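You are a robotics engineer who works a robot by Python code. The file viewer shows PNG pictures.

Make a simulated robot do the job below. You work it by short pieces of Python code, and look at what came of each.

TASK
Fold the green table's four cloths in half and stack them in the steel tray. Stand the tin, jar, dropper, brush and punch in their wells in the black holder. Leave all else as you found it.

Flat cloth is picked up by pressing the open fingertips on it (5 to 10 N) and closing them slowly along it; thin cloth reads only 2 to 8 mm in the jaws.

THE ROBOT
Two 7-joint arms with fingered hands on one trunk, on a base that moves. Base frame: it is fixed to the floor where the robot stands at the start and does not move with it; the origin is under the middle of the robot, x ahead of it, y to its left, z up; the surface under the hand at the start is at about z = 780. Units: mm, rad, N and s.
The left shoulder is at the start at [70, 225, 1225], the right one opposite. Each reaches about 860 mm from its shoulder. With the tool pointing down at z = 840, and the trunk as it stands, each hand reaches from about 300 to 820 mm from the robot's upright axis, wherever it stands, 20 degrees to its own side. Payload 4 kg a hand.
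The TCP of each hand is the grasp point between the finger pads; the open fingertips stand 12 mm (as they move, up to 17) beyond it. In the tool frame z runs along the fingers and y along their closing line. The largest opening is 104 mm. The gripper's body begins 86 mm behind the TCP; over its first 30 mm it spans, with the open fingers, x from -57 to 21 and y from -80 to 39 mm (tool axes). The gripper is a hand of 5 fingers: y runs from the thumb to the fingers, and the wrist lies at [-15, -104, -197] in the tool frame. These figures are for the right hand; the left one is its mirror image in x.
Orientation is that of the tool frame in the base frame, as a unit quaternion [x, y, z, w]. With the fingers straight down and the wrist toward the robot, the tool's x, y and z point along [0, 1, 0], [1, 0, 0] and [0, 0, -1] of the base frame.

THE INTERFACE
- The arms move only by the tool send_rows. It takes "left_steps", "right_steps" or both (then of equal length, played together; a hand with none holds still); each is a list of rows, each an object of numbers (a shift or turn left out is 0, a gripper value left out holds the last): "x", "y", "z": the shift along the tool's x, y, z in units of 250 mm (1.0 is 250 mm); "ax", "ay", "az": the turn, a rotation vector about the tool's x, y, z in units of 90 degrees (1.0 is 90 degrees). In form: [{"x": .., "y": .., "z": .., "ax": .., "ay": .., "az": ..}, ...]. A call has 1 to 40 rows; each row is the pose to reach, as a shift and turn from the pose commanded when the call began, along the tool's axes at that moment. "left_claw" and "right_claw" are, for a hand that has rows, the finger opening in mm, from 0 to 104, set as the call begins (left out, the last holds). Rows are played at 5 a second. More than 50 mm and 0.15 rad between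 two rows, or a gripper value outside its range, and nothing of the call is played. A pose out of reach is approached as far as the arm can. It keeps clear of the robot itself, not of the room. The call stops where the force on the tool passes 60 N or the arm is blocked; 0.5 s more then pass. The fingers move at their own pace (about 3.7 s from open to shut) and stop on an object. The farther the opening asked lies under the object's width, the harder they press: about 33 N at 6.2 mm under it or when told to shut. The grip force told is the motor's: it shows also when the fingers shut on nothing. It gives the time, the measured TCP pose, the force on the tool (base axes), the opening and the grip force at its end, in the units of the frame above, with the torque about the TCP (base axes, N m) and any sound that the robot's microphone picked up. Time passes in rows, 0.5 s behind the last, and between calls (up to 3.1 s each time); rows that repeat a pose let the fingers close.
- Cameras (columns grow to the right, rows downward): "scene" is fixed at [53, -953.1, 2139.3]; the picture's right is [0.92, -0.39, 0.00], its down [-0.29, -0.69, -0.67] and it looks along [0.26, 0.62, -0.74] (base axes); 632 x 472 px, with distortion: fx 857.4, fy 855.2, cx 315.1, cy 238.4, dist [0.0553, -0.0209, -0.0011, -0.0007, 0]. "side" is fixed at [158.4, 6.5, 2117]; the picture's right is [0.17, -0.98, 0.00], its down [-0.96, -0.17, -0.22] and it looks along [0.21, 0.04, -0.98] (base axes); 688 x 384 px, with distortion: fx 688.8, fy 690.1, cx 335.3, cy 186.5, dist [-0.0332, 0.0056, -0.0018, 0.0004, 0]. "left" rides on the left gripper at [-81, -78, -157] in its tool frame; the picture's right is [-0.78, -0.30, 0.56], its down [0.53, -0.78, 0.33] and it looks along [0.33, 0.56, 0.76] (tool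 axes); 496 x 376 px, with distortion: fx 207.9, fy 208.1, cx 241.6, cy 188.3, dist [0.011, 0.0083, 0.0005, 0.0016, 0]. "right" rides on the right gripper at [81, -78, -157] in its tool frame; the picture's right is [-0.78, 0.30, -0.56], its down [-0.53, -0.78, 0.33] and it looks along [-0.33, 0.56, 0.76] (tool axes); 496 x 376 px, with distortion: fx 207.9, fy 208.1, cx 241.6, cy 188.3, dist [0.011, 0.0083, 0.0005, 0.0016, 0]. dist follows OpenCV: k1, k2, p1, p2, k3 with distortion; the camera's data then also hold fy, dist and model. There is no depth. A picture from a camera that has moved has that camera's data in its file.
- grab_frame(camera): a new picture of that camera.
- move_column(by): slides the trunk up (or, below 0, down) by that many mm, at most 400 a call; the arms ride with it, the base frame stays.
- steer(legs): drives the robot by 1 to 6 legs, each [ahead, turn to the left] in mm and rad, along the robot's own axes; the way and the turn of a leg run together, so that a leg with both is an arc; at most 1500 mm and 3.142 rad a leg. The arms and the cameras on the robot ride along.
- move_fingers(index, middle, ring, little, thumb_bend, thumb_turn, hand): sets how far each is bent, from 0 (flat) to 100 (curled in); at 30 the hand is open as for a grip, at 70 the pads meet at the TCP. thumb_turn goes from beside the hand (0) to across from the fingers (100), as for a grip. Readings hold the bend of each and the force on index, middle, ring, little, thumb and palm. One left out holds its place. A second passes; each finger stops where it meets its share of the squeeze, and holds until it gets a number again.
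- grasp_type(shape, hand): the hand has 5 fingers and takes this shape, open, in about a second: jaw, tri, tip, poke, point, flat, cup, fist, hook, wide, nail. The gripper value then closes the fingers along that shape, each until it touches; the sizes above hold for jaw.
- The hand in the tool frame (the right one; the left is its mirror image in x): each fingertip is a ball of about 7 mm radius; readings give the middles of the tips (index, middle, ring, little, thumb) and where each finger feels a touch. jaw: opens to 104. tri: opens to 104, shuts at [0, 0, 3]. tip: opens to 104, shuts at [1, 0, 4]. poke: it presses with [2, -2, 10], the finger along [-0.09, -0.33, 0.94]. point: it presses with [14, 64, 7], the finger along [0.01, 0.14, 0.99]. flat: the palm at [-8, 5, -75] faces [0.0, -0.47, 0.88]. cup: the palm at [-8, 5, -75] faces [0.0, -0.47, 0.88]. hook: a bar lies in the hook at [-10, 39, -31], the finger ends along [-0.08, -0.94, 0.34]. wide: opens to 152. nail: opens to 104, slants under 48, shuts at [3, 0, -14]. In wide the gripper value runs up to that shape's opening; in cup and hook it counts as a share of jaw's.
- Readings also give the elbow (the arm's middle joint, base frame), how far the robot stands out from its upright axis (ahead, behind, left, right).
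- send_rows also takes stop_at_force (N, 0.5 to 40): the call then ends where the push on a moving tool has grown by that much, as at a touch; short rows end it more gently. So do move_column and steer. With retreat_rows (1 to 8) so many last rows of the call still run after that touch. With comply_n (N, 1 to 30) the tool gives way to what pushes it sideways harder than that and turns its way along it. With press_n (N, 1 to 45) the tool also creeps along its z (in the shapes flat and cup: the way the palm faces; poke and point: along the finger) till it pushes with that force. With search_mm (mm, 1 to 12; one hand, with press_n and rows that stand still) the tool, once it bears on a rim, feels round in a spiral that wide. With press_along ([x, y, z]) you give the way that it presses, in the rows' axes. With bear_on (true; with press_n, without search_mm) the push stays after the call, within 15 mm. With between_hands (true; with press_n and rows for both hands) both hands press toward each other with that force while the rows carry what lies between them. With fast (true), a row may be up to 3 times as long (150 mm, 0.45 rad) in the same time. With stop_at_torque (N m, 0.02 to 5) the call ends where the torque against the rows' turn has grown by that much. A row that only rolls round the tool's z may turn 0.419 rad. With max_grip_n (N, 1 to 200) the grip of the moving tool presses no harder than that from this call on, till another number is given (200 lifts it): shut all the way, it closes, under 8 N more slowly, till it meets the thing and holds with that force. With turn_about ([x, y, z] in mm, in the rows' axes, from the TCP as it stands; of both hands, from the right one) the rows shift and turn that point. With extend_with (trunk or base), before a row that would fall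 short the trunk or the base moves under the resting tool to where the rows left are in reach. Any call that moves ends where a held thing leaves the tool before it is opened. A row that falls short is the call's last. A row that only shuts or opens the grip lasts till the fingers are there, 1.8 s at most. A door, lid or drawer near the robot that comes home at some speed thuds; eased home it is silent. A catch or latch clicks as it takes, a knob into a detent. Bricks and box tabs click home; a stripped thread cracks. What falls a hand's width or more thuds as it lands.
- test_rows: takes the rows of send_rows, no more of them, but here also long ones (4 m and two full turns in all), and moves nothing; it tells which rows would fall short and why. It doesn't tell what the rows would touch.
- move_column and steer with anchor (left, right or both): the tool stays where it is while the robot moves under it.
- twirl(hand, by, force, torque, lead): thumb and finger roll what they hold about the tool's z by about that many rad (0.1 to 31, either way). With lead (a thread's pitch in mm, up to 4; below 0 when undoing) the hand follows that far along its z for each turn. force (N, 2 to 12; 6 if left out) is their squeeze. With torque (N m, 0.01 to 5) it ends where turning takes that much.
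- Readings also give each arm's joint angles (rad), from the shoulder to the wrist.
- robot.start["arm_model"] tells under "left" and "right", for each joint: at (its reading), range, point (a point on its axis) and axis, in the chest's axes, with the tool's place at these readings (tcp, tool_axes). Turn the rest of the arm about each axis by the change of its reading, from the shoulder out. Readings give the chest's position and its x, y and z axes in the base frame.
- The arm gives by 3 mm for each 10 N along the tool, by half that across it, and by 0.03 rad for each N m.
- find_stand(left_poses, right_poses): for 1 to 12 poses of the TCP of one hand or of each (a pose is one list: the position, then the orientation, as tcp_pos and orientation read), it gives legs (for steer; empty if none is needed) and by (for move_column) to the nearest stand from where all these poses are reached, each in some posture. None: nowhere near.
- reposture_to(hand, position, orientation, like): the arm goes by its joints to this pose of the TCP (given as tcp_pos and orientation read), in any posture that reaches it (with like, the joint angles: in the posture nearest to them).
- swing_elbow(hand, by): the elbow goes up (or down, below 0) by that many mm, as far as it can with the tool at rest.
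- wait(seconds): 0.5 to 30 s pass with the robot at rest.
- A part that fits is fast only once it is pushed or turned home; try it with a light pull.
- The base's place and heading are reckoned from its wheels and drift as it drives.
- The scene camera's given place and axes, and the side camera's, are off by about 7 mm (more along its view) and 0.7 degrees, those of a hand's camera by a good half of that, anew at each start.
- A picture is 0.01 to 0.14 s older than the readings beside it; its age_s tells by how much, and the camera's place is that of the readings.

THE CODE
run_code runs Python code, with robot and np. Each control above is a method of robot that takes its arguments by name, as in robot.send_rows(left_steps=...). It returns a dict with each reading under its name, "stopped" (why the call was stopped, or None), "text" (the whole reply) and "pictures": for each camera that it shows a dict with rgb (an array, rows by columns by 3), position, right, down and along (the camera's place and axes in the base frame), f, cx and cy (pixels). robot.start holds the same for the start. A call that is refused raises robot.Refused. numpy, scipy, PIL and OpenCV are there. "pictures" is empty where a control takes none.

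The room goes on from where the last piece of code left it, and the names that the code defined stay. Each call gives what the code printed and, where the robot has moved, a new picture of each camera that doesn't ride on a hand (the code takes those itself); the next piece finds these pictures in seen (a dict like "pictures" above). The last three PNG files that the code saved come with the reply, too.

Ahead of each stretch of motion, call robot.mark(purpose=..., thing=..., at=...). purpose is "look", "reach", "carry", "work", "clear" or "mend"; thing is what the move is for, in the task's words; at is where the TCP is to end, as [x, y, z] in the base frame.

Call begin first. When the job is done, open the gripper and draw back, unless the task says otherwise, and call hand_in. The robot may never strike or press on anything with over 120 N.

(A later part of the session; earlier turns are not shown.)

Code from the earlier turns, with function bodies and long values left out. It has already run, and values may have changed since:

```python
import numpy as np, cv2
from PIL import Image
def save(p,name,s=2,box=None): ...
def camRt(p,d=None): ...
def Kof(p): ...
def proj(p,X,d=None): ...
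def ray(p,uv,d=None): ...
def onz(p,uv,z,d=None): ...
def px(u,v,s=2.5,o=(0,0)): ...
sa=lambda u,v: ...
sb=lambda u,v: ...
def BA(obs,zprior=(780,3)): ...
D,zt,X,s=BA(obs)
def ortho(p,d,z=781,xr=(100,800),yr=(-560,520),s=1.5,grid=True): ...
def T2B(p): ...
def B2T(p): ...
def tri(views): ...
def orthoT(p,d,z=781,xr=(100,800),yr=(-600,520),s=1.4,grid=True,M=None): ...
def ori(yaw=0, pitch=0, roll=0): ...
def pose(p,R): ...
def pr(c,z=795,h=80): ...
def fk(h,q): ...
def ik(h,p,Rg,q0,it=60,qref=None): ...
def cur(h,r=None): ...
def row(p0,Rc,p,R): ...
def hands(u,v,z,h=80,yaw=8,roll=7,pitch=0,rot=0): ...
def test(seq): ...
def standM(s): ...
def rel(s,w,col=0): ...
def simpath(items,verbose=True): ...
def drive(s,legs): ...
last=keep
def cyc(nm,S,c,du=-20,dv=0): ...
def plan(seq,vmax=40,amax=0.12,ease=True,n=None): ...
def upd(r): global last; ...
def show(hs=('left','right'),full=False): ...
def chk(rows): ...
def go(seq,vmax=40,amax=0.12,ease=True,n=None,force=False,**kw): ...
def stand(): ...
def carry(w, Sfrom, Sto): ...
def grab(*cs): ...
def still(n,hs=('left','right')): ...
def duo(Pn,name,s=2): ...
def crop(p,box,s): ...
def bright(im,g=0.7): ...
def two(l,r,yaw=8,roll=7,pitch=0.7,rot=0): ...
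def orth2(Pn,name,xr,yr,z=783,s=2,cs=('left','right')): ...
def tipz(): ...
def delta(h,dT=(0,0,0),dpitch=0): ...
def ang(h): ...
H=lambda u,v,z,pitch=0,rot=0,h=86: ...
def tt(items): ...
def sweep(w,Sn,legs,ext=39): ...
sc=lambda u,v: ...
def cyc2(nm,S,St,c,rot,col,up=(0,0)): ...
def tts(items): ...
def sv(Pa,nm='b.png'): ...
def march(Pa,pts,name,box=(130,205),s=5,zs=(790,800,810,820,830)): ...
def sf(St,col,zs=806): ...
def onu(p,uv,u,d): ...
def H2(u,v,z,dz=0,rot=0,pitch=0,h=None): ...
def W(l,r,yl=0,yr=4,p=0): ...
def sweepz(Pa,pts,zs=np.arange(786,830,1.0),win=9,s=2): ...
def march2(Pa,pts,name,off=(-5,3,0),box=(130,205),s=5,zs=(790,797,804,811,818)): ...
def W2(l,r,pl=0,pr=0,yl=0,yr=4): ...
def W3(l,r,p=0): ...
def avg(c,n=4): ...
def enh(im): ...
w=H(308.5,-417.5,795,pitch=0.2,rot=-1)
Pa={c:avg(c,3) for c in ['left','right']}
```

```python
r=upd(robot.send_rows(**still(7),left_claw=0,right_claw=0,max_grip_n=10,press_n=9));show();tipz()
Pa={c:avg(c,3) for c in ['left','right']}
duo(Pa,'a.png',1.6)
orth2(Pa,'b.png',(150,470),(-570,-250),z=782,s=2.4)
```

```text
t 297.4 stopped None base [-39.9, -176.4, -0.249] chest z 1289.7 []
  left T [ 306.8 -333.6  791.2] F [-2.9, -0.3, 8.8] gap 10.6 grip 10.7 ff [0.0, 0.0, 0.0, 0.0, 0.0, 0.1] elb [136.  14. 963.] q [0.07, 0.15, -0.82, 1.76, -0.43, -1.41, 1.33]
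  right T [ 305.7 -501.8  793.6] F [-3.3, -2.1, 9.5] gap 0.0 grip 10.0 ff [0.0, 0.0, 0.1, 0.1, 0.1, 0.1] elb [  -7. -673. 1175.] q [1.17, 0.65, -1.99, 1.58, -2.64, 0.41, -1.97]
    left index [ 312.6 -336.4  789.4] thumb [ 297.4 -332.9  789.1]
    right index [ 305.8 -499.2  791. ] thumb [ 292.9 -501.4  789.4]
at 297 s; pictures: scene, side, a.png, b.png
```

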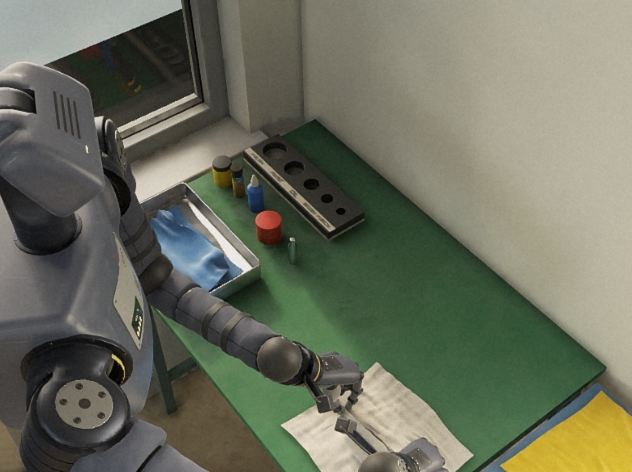

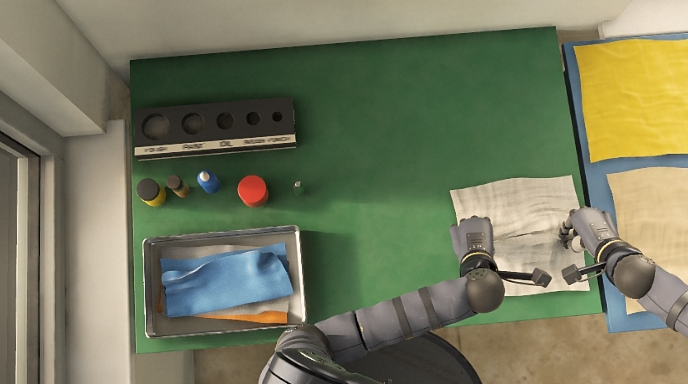

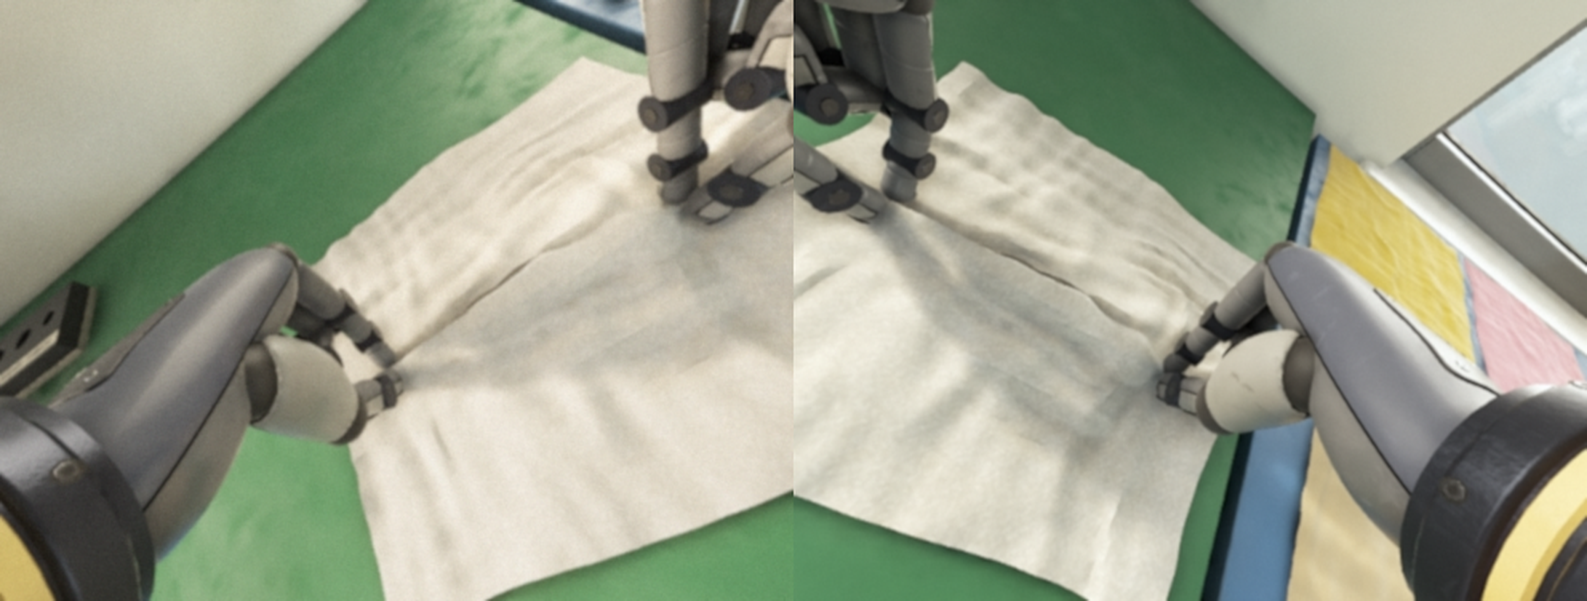

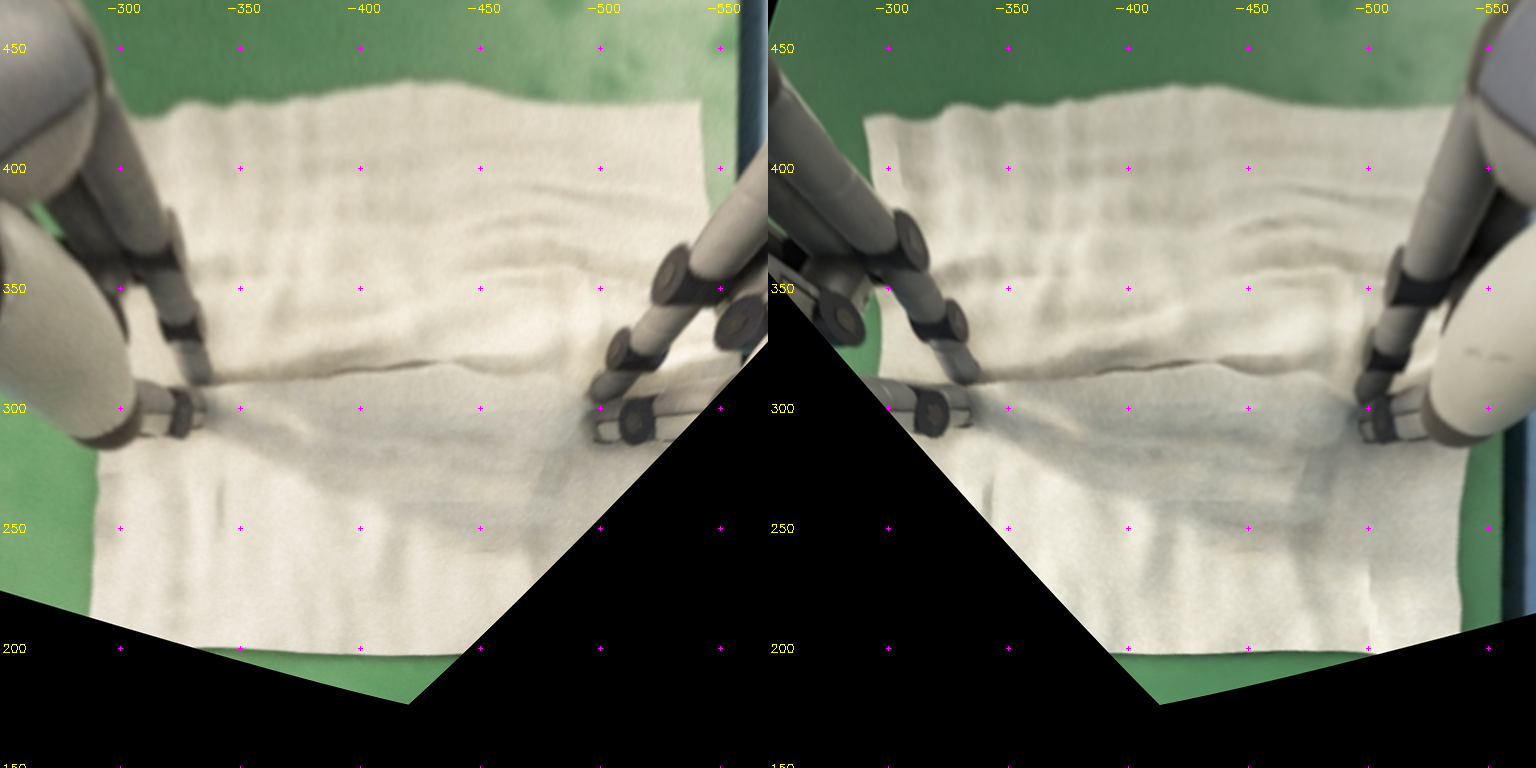

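```python
r=go([{'right':delta('right',(0,0,22)),'left':delta('left',(0,0,4))}],n=3,ease=False);tipz()
Pa={c:avg(c,3) for c in ['left','right']}
duo(Pa,'a.png',1.6)
orth2(Pa,'b.png',(150,470),(-570,-250),z=782,s=2.4)
```

```text
t 298.5 stopped None base [-39.8, -176.4, -0.249] chest z 1289.5 []
  right T [ 306.6 -502.3  811.4] F [1.2, -0.1, -1.0] gap 0.0 grip 10.1 ff [0.1, 0.0, 0.0, 0.0, 0.1, 0.0] elb [ -10. -679. 1187.] q [1.21, 0.67, -2.0, 1.64, -2.62, 0.44, -1.98]
  left T [ 308.4 -333.7  791.8] F [0.1, -1.3, 2.7] gap 9.9 grip 10.4 ff [0.0, 0.0, 0.0, 0.0, 0.1, 0.1] elb [136.  14. 963.] q [0.07, 0.15, -0.82, 1.77, -0.43, -1.42, 1.33]
    left index [ 314.2 -336.5  790. ] thumb [ 299.  -333.   789.7]
    right index [ 306.7 -499.8  808.8] thumb [ 294.4 -501.5  807. ]
at 298 s; pictures: scene, side, a.png, b.png
```

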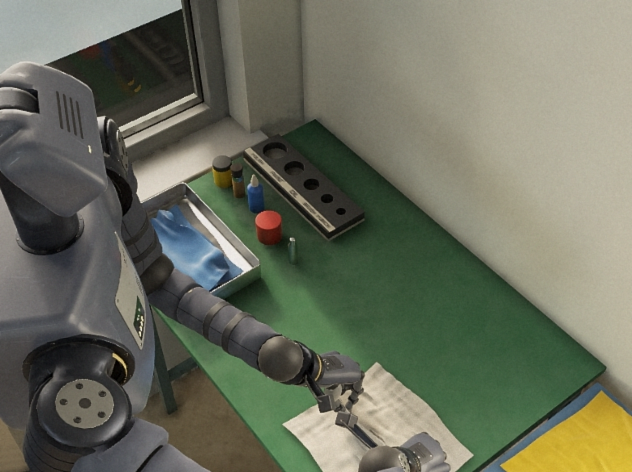

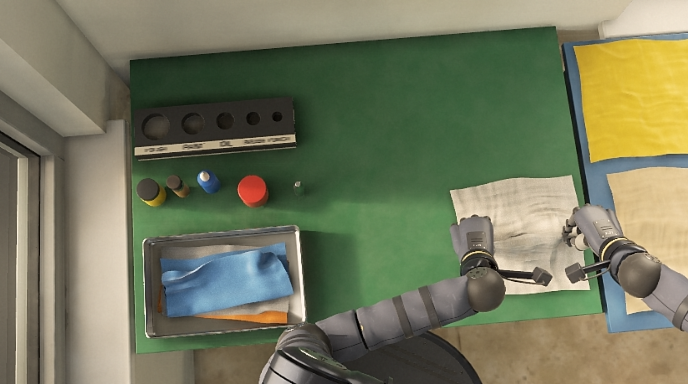

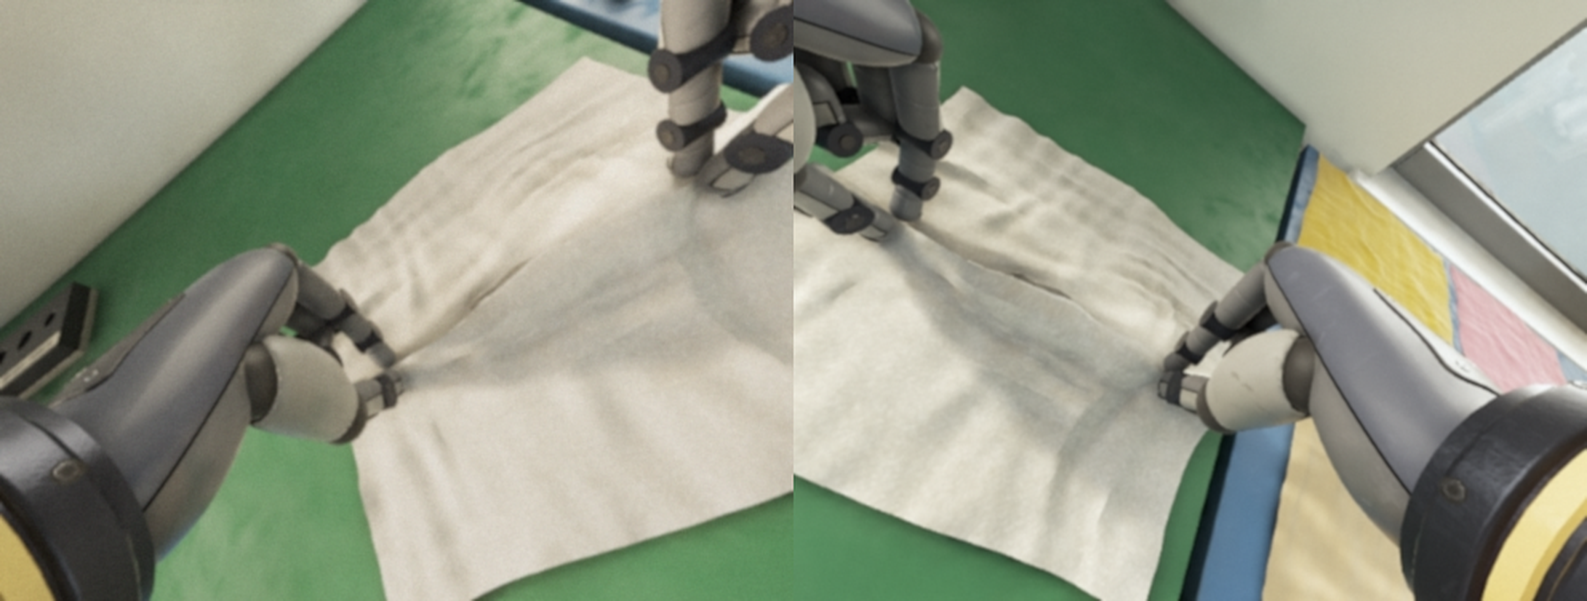

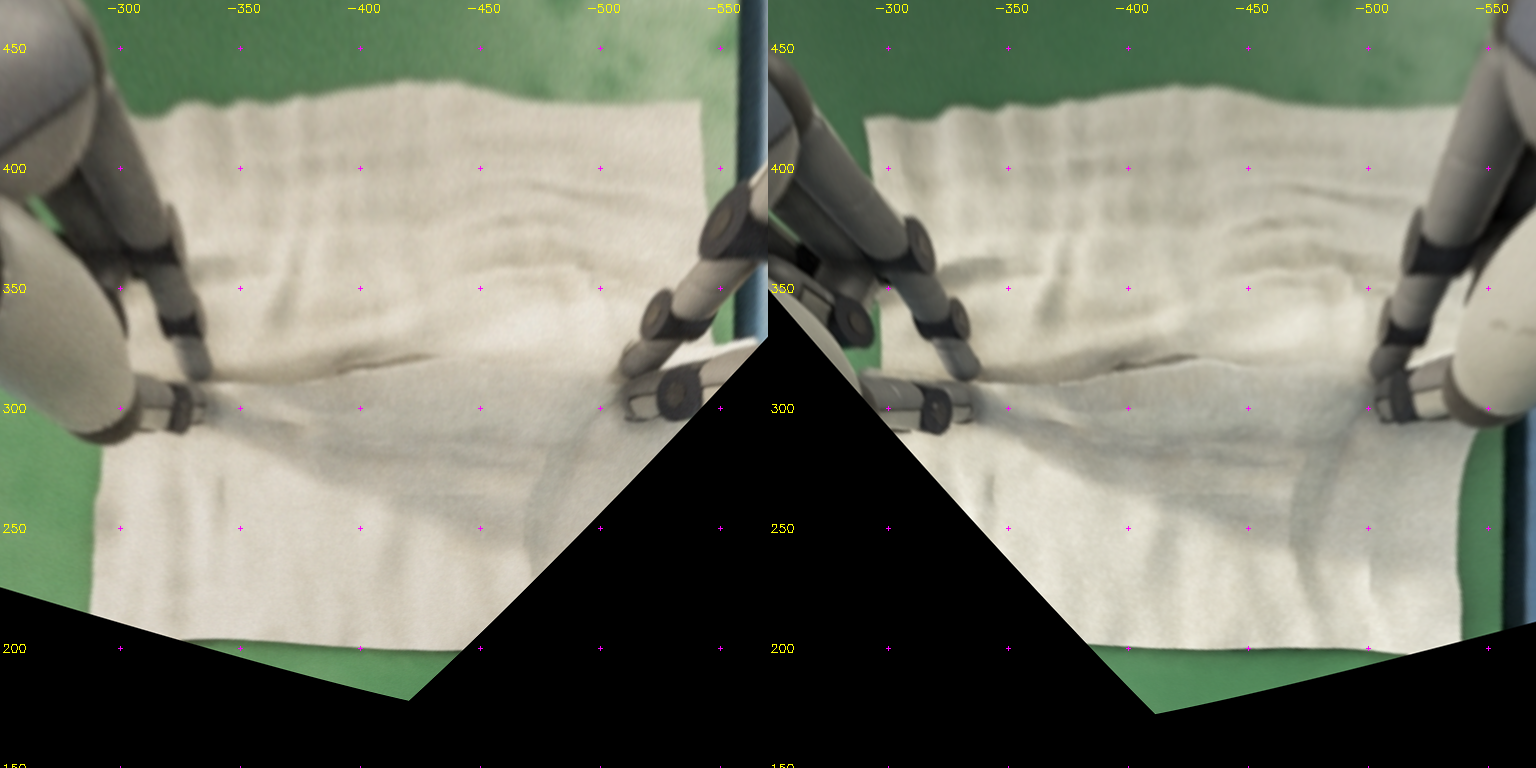

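```python
robot.mark(purpose='carry',thing='white cloth',at=[float(x) for x in H(308,-417.5,840,rot=-1)['right'][0]])
r=go([H(308,-417.5,842,pitch=0.2,rot=-1,h=85)],vmax=15);tipz()
Pa={c:avg(c,3) for c in ['left','right','side','scene']}
duo(Pa,'a.png',1.6)
orth2(Pa,'b.png',(150,470),(-570,-250),z=783,s=2.4)
orth2(Pa,'c.png',(150,470),(-570,-250),z=783,s=2.4,cs=('scene','side'))
```

```text
t 300.1 stopped None base [-39.9, -176.4, -0.249] chest z 1289.7 []
  left T [ 309.2 -332.6  841. ] F [-0.3, 0.5, 0.3] gap 6.3 grip 9.6 ff [0.0, 0.0, 0.0, 0.0, 0.0, 0.0] elb [140.   8. 963.] q [0.09, 0.13, -0.8, 1.91, -0.42, -1.55, 1.24]
  right T [ 306.9 -502.6  841.7] F [0.5, -0.4, -0.4] gap 0.0 grip 9.7 ff [0.0, 0.0, 0.0, 0.0, 0.1, 0.0] elb [ -13. -686. 1208.] q [1.29, 0.7, -2.01, 1.71, -2.55, 0.48, -2.0]
    left index [ 315.  -335.9  837.8] thumb [ 301.8 -332.8  839.4]
    right index [ 307.  -500.1  839.1] thumb [ 294.8 -501.8  837.3]
at 300 s; pictures: scene, side, a.png, b.png, c.png
```

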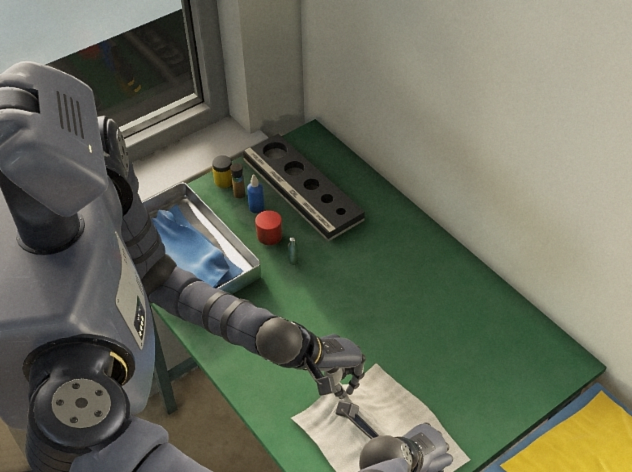

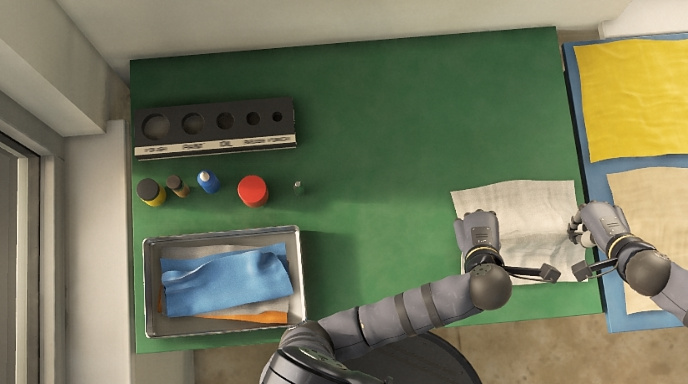

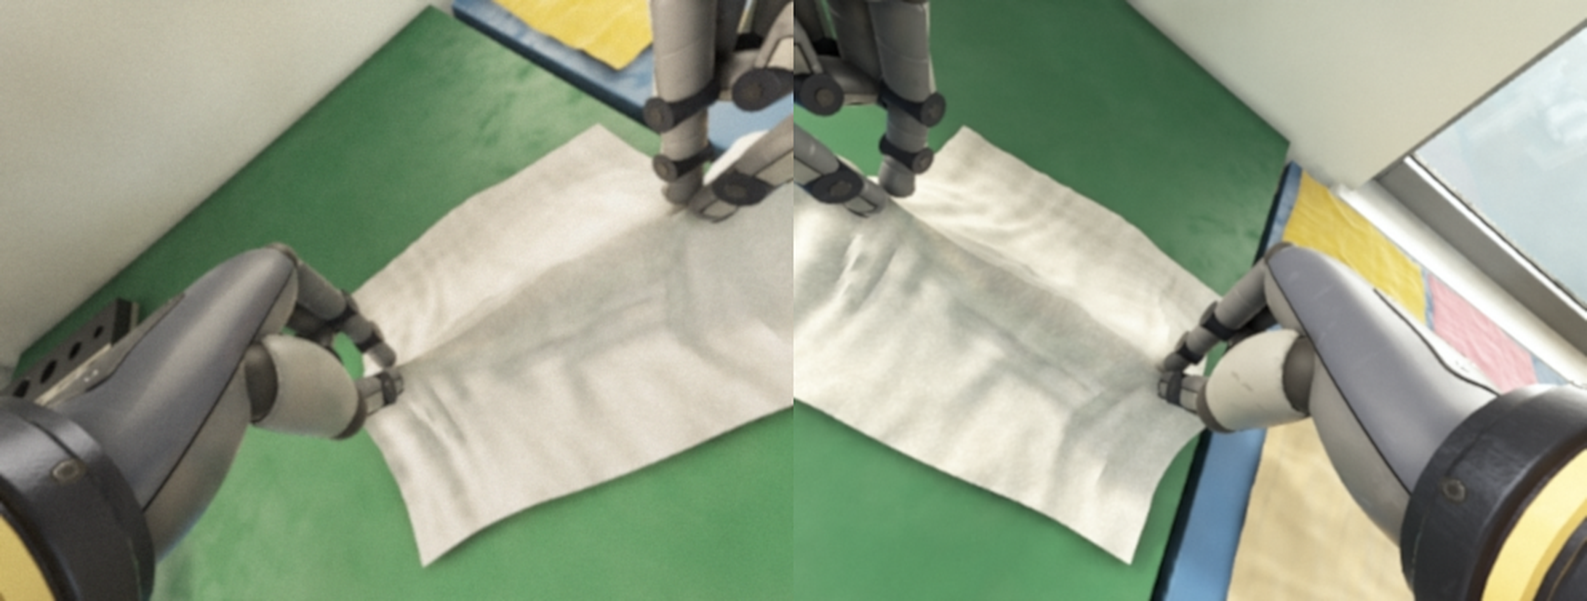

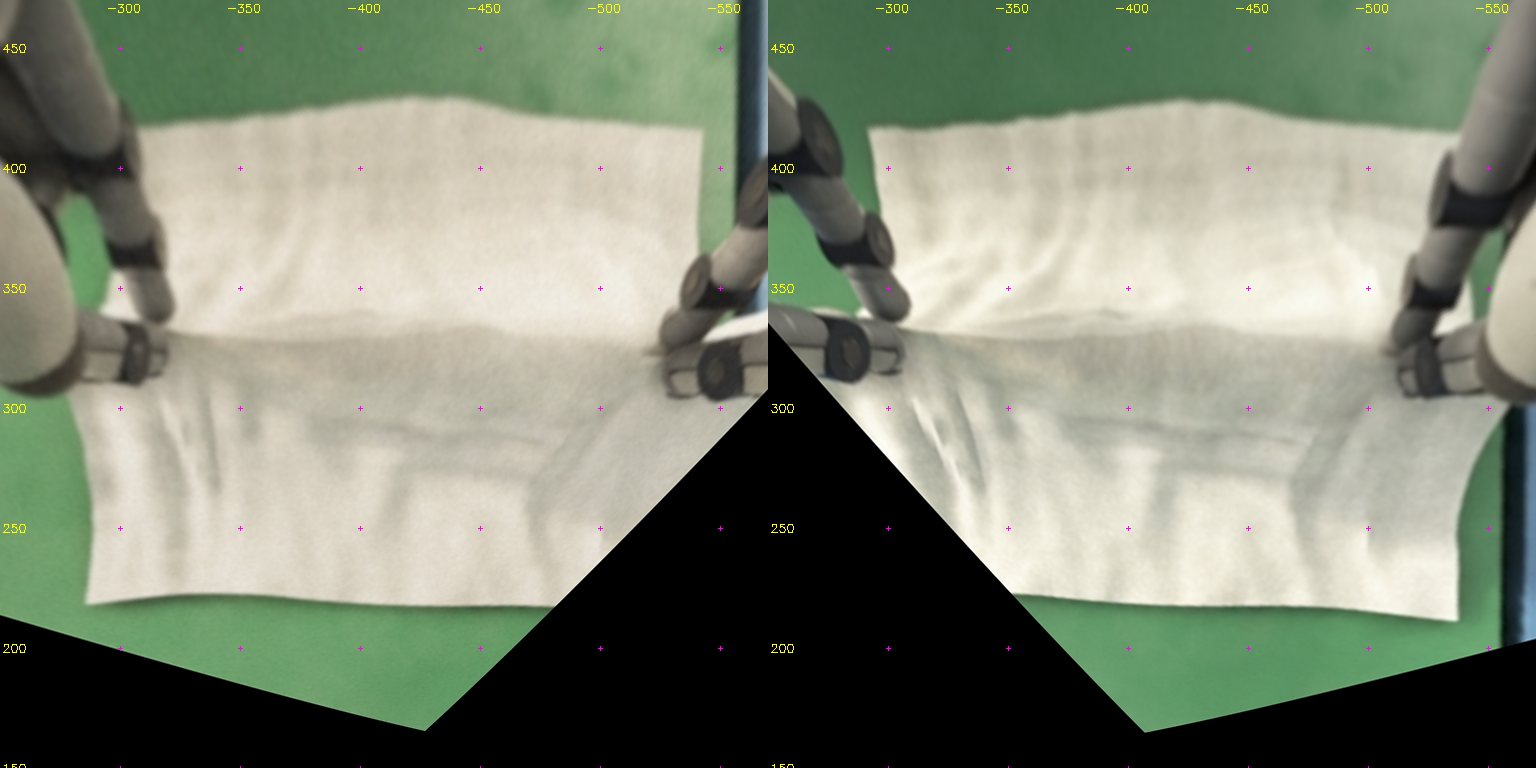

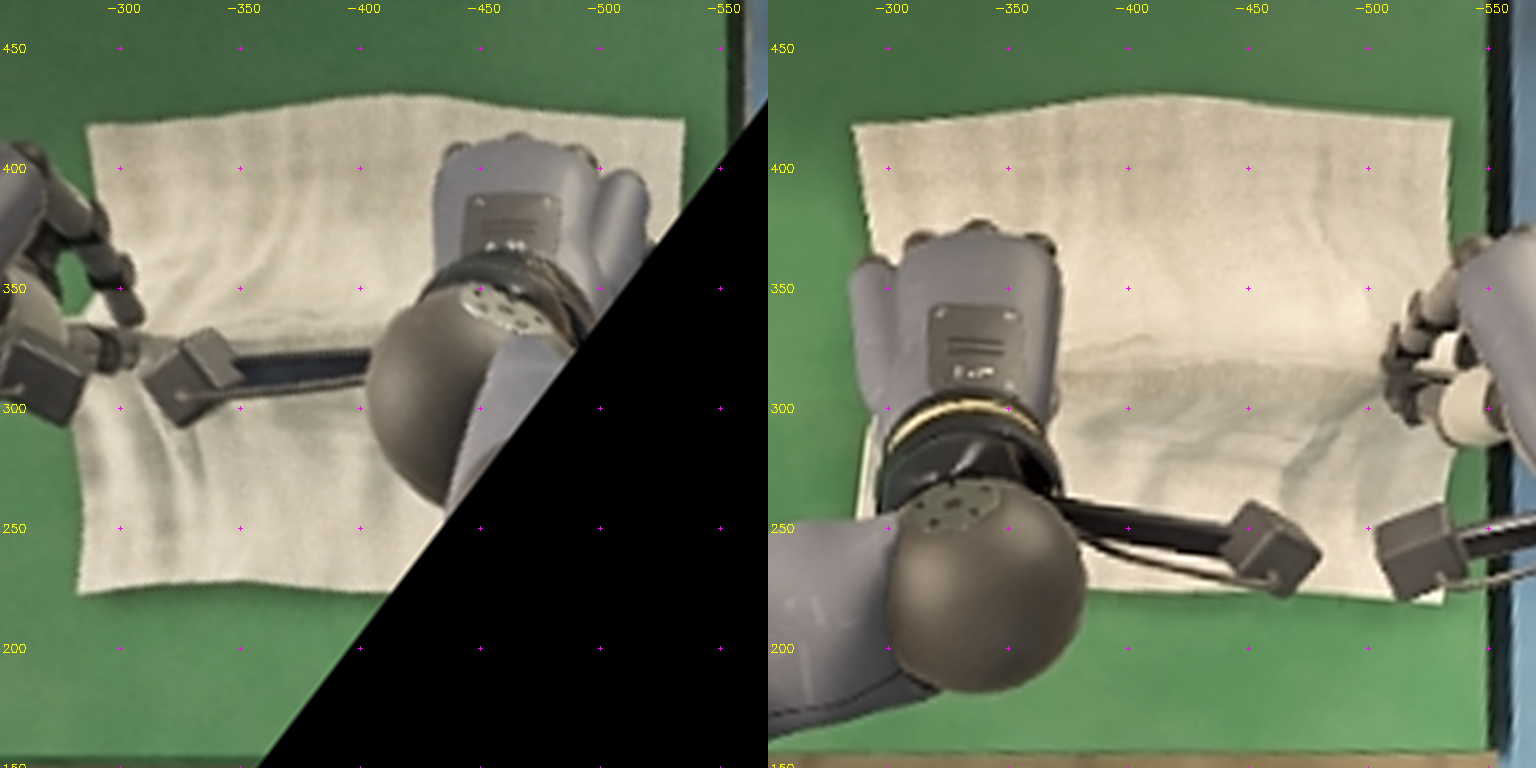

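```python
S=stand();St=(S[0],S[1],27)
items=[('up',S,H(305,-415,925,rot=2,h=85),60),('over',St,H(235,170,1003,h=85),60),('land',St,H(225,170,935,h=85),60),('l2',St,H(270,170,885,pitch=-4,h=85),60),('l3',St,H(330,170,826,pitch=-12,h=85),60),('off',St,H(330,170,880,pitch=-8,h=85),60)]
simpath(items);print(tts(items))
w=carry(H(235,170,1003,h=85),S,St);print({h:B2T(w[h][0]) for h in w})
for hd in [22,32]:
    St=(S[0],S[1],hd)
    it=[items[0]]+[(a,St,c,d) for a,b,c,d in items[1:]]
    simpath(it);print(tts(it))
```

```text
up         | l e0 elb[148. -27. 961.] q[ 0.2  0.1 -0.8  2.1 -0.4 -1.8  1.1] | r e0 elb[ -17. -700. 1271.] q[ 1.6  0.8 -2.1  1.9 -2.3  0.5 -2.1]
over       | l e0 elb[-141.  305. 1051.] q[ 0.3  0.7 -0.2  2.1  1.  -1.5  0.1] | r e0 elb[ 358. -173. 1198.] q[ 1.3  0.  -1.7  2.  -2.4  2.  -0.8]
land       | l e0 elb[-173.  284. 1035.] q[ 0.1  0.7 -0.2  2.   0.9 -1.3 -0. ] | r e0 elb[ 346. -173. 1165.] q[ 1.2  0.  -1.8  1.9 -2.5  1.9 -0.8]
l2         | l e0 elb[-121.  271. 1021.] q[ 0.3  0.6 -0.3  1.8  0.8 -1.3 -0.1] | r e0 elb[ 358. -205. 1154.] q[ 1.2  0.1 -1.8  1.8 -2.5  1.6 -0.9]
l3         | l e0 elb[ -37.  252. 1022.] q[ 0.5  0.4 -0.5  1.4  0.7 -1.3 -0.1] | r e0 elb[ 363. -234. 1142.] q[ 1.1  0.2 -1.8  1.6 -2.5  1.3 -1.1]
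off        | l e0 elb[ -47.  264. 1027.] q[ 0.5  0.5 -0.4  1.6  0.8 -1.3 -0.1] | r e0 elb[ 374. -233. 1168.] q[ 1.2  0.2 -1.8  1.7 -2.5  1.5 -1. ]
['every row is in reach']
{'left': array([ 438.1, -195.6, 1003. ]), 'right': array([ 296.6, -289.8, 1003. ])}
up         | l e0 elb[148. -27. 961.] q[ 0.2  0.1 -0.8  2.1 -0.4 -1.8  1.1] | r e0 elb[ -17. -700. 1271.] q[ 1.6  0.8 -2.1  1.9 -2.3  0.5 -2.1]
over       | l e0 elb[-148.  317. 1064.] q[ 0.1  0.8 -0.   2.2  1.  -1.4  0.1] | r e0 elb[ 344. -187. 1200.] q[ 1.3 -0.1 -1.7  1.9 -2.4  1.9 -0.9]
land       | l e0 elb[-177.  294. 1048.] q[-0.   0.8 -0.1  2.1  0.9 -1.2  0. ] | r e0 elb[ 331. -187. 1166.] q[ 1.2 -0.1 -1.8  1.8 -2.5  1.8 -0.8]
l2         | l e0 elb[-123.  282. 1028.] q[ 0.2  0.7 -0.2  1.9  0.8 -1.2 -0. ] | r e0 elb[ 341. -216. 1154.] q[ 1.2  0.  -1.8  1.7 -2.5  1.6 -0.9]
l3         | l e0 elb[ -38.  262. 1021.] q[ 0.4  0.5 -0.4  1.5  0.8 -1.3 -0.1] | r e0 elb[ 344. -241. 1140.] q[ 1.1  0.1 -1.8  1.5 -2.5  1.3 -1.1]
off        | l e0 elb[ -48.  275. 1027.] q[ 0.4  0.5 -0.4  1.6  0.8 -1.3 -0. ] | r e0 elb[ 356. -241. 1166.] q[ 1.2  0.1 -1.8  1.6 -2.5  1.4 -1.1]
['every row is in reach']
up         | l e0 elb[148. -27. 961.] q[ 0.2  0.1 -0.8  2.1 -0.4 -1.8  1.1] | r e0 elb[ -17. -700. 1271.] q[ 1.6  0.8 -2.1  1.9 -2.3  0.5 -2.1]
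over       | l e0 elb[-137.  293. 1043.] q[ 0.4  0.6 -0.3  2.   0.9 -1.5  0. ] | r e0 elb[ 376. -146. 1245.] q[ 1.5  0.1 -1.8  2.  -2.2  1.9 -0.6]
land       | l e0 elb[-169.  273. 1026.] q[ 0.3  0.6 -0.3  2.   0.9 -1.3 -0. ] | r e0 elb[ 364. -139. 1207.] q[ 1.4  0.  -1.9  2.  -2.4  1.8 -0.6]
l2         | l e0 elb[-119.  261. 1017.] q[ 0.4  0.5 -0.4  1.7  0.8 -1.3 -0.1] | r e0 elb[ 379. -173. 1194.] q[ 1.3  0.2 -2.   1.9 -2.4  1.6 -0.7]
l3         | l e0 elb[ -35.  242. 1026.] q[ 0.6  0.3 -0.6  1.3  0.7 -1.3 -0.2] | r e0 elb[ 388. -208. 1177.] q[ 1.3  0.3 -2.   1.6 -2.4  1.3 -0.9]
off        | l e0 elb[ -46.  254. 1029.] q[ 0.6  0.4 -0.5  1.5  0.7 -1.3 -0.1] | r e0 elb[ 397. -207. 1207.] q[ 1.4  0.3 -2.   1.8 -2.4  1.4 -0.9]
['every row is in reach']
at 300 s; pictures: scene, side
```

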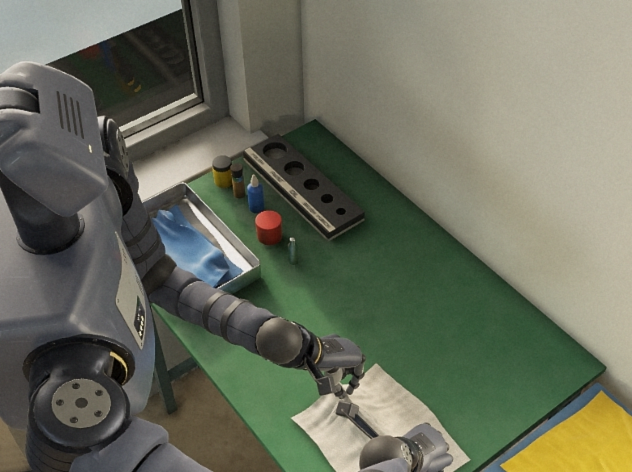

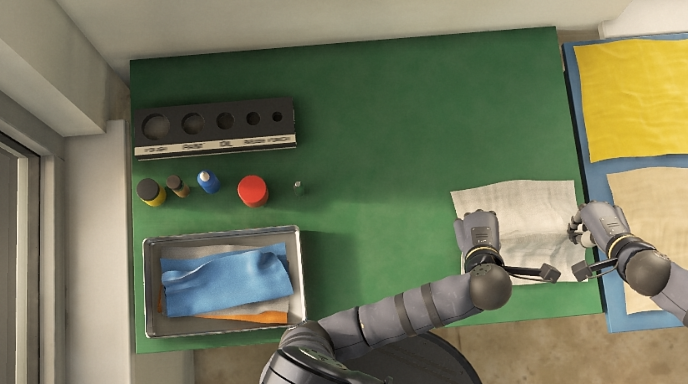

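```python
S=stand();St=(S[0],S[1],28)
wE=carry(H(245,170,1005,h=85),S,St)
cE=(B2T(wE['left'][0])+B2T(wE['right'][0]))/2; rE=S[2]-28
c0=np.array([308,-417.5])
seq=[H(308,-417.5,905,rot=-1,h=85)]
for a,z in [(0.06,945),(0.3,980),(0.62,998),(1,1005)]:
    c=c0+(cE[:2]-c0)*a; seq.append(H(c[0],c[1],z,rot=-1+(rE+1)*a,h=85))
robot.mark(purpose='carry',thing='white cloth',at=[float(x) for x in H(330,170,825)['right'][0]])
r=go(seq,vmax=26,amax=0.09);tipz()
Pa={c:avg(c,3) for c in ['left','right','scene']}
duo(Pa,'a.png',1.6)
save(Pa['scene'],'b.png',4,(200,200,480,440))
```

```text
t 304.4 stopped None base [-39.9, -176.4, -0.249] chest z 1290.0 []
  left T [ 443.3 -213.2 1005.4] F [0.8, -0.6, 0.2] gap 6.3 grip 10.0 ff [0.1, 0.0, 0.1, 0.0, 0.0, 0.0] elb [ 273.  117. 1042.] q [0.33, 0.63, -0.19, 2.06, 0.93, -1.5, 0.04]
  right T [ 300.1 -304.6 1005.7] F [1.5, -0.6, -1.2] gap 0.0 grip 10.3 ff [0.0, 0.0, 0.0, 0.1, 0.0, 0.1] elb [ 157. -544. 1256.] q [1.48, 0.04, -1.8, 1.99, -2.25, 1.82, -0.7]
    left index [ 443.8 -219.9 1002.3] thumb [ 439.  -207.2 1003.8]
    right index [ 302.3 -303.2 1003.1] thumb [ 292.6 -296.9 1001.4]
at 305 s; pictures: scene, side, a.png, b.png
```

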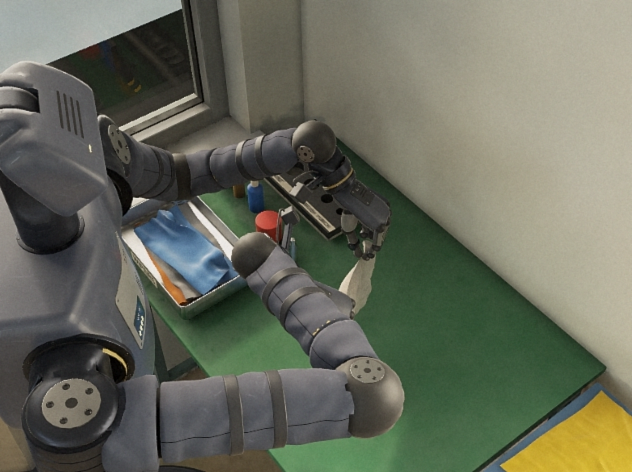

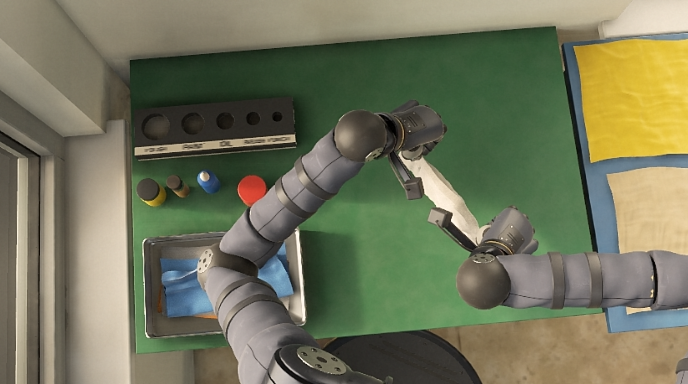

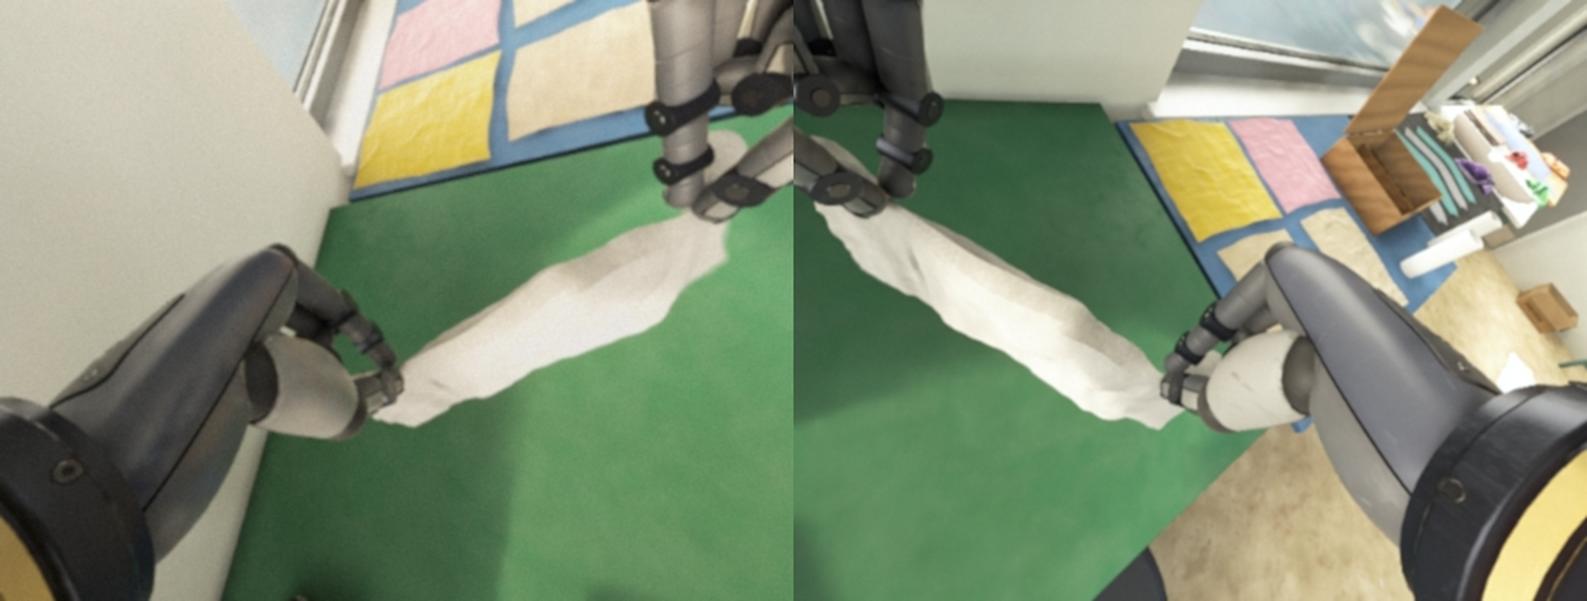

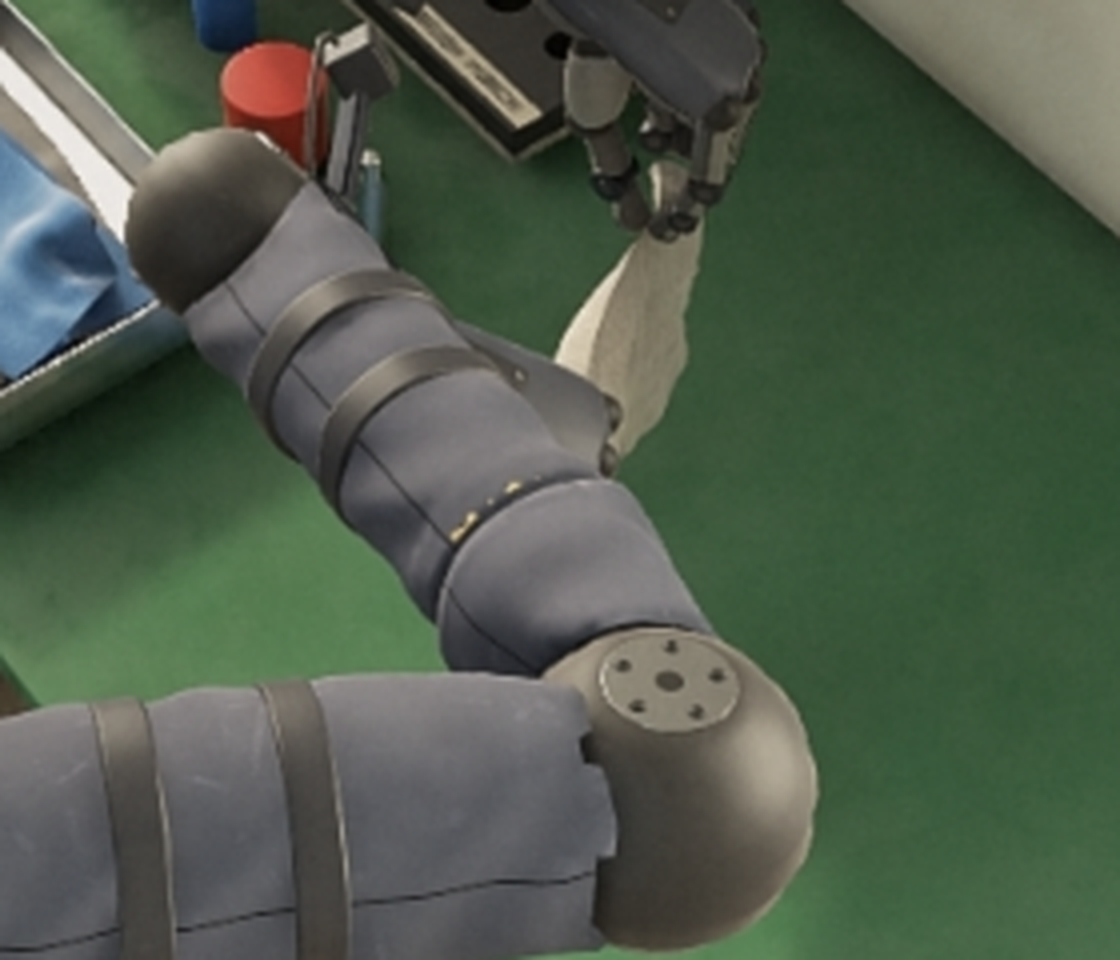

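```python
upd(robot.steer(legs=[[0,float(np.radians(27.5-stand()[2]))]]));print(stand());show()
r=go([H(238,168,955,h=85,rot=1)],vmax=20);tipz()
Pa={c:avg(c,3) for c in ['left','right','scene','side']}
duo(Pa,'a.png',2)
sv(Pa)
save(Pa['scene'],'c.png',5,(60,130,300,330))
```

```text
(np.float64(-86.08861762817772), np.float64(-160.3460006201259), np.float64(28.838567107021056))
t 308.2 stopped None base [-41.5, -177.2, 0.766] chest z 1289.9 []
  left T [ 240.3  259.4 1004.9] F [-1.2, 0.7, 0.1] gap 6.3 grip 9.8 ff [0.0, 0.0, 0.1, 0.1, 0.1, 0.0] elb [-131.  290. 1042.] q [0.32, 0.63, -0.18, 2.06, 0.93, -1.5, 0.04]
  right T [ 242.7   89.  1006.1] F [1.7, -0.3, -1.2] gap 0.0 grip 10.1 ff [0.0, 0.0, 0.0, 0.0, 0.1, 0.0] elb [ 371. -160. 1256.] q [1.48, 0.04, -1.8, 2.0, -2.25, 1.82, -0.7]
t 309.8 stopped None base [-41.5, -177.2, 0.766] chest z 1290.0 []
  left T [236.1 252.5 955. ] F [0.8, 0.8, -0.5] gap 6.3 grip 10.0 ff [0.0, 0.0, 0.1, 0.0, 0.0, 0.1] elb [-153.  273. 1028.] q [0.21, 0.62, -0.21, 2.02, 0.87, -1.37, -0.01]
  right T [239.5  82.5 954.9] F [1.4, 0.9, 0.7] gap 0.0 grip 9.5 ff [0.0, 0.0, 0.0, 0.1, 0.0, 0.0] elb [ 365. -158. 1230.] q [1.41, 0.03, -1.91, 1.96, -2.35, 1.76, -0.66]
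    left index [241.9 249.3 951.9] thumb [228.6 252.1 953.4]
    right index [239.6  85.1 952.3] thumb [229.6  79.7 951.1]
at 311 s; pictures: scene, side, a.png, b.png, c.png
```

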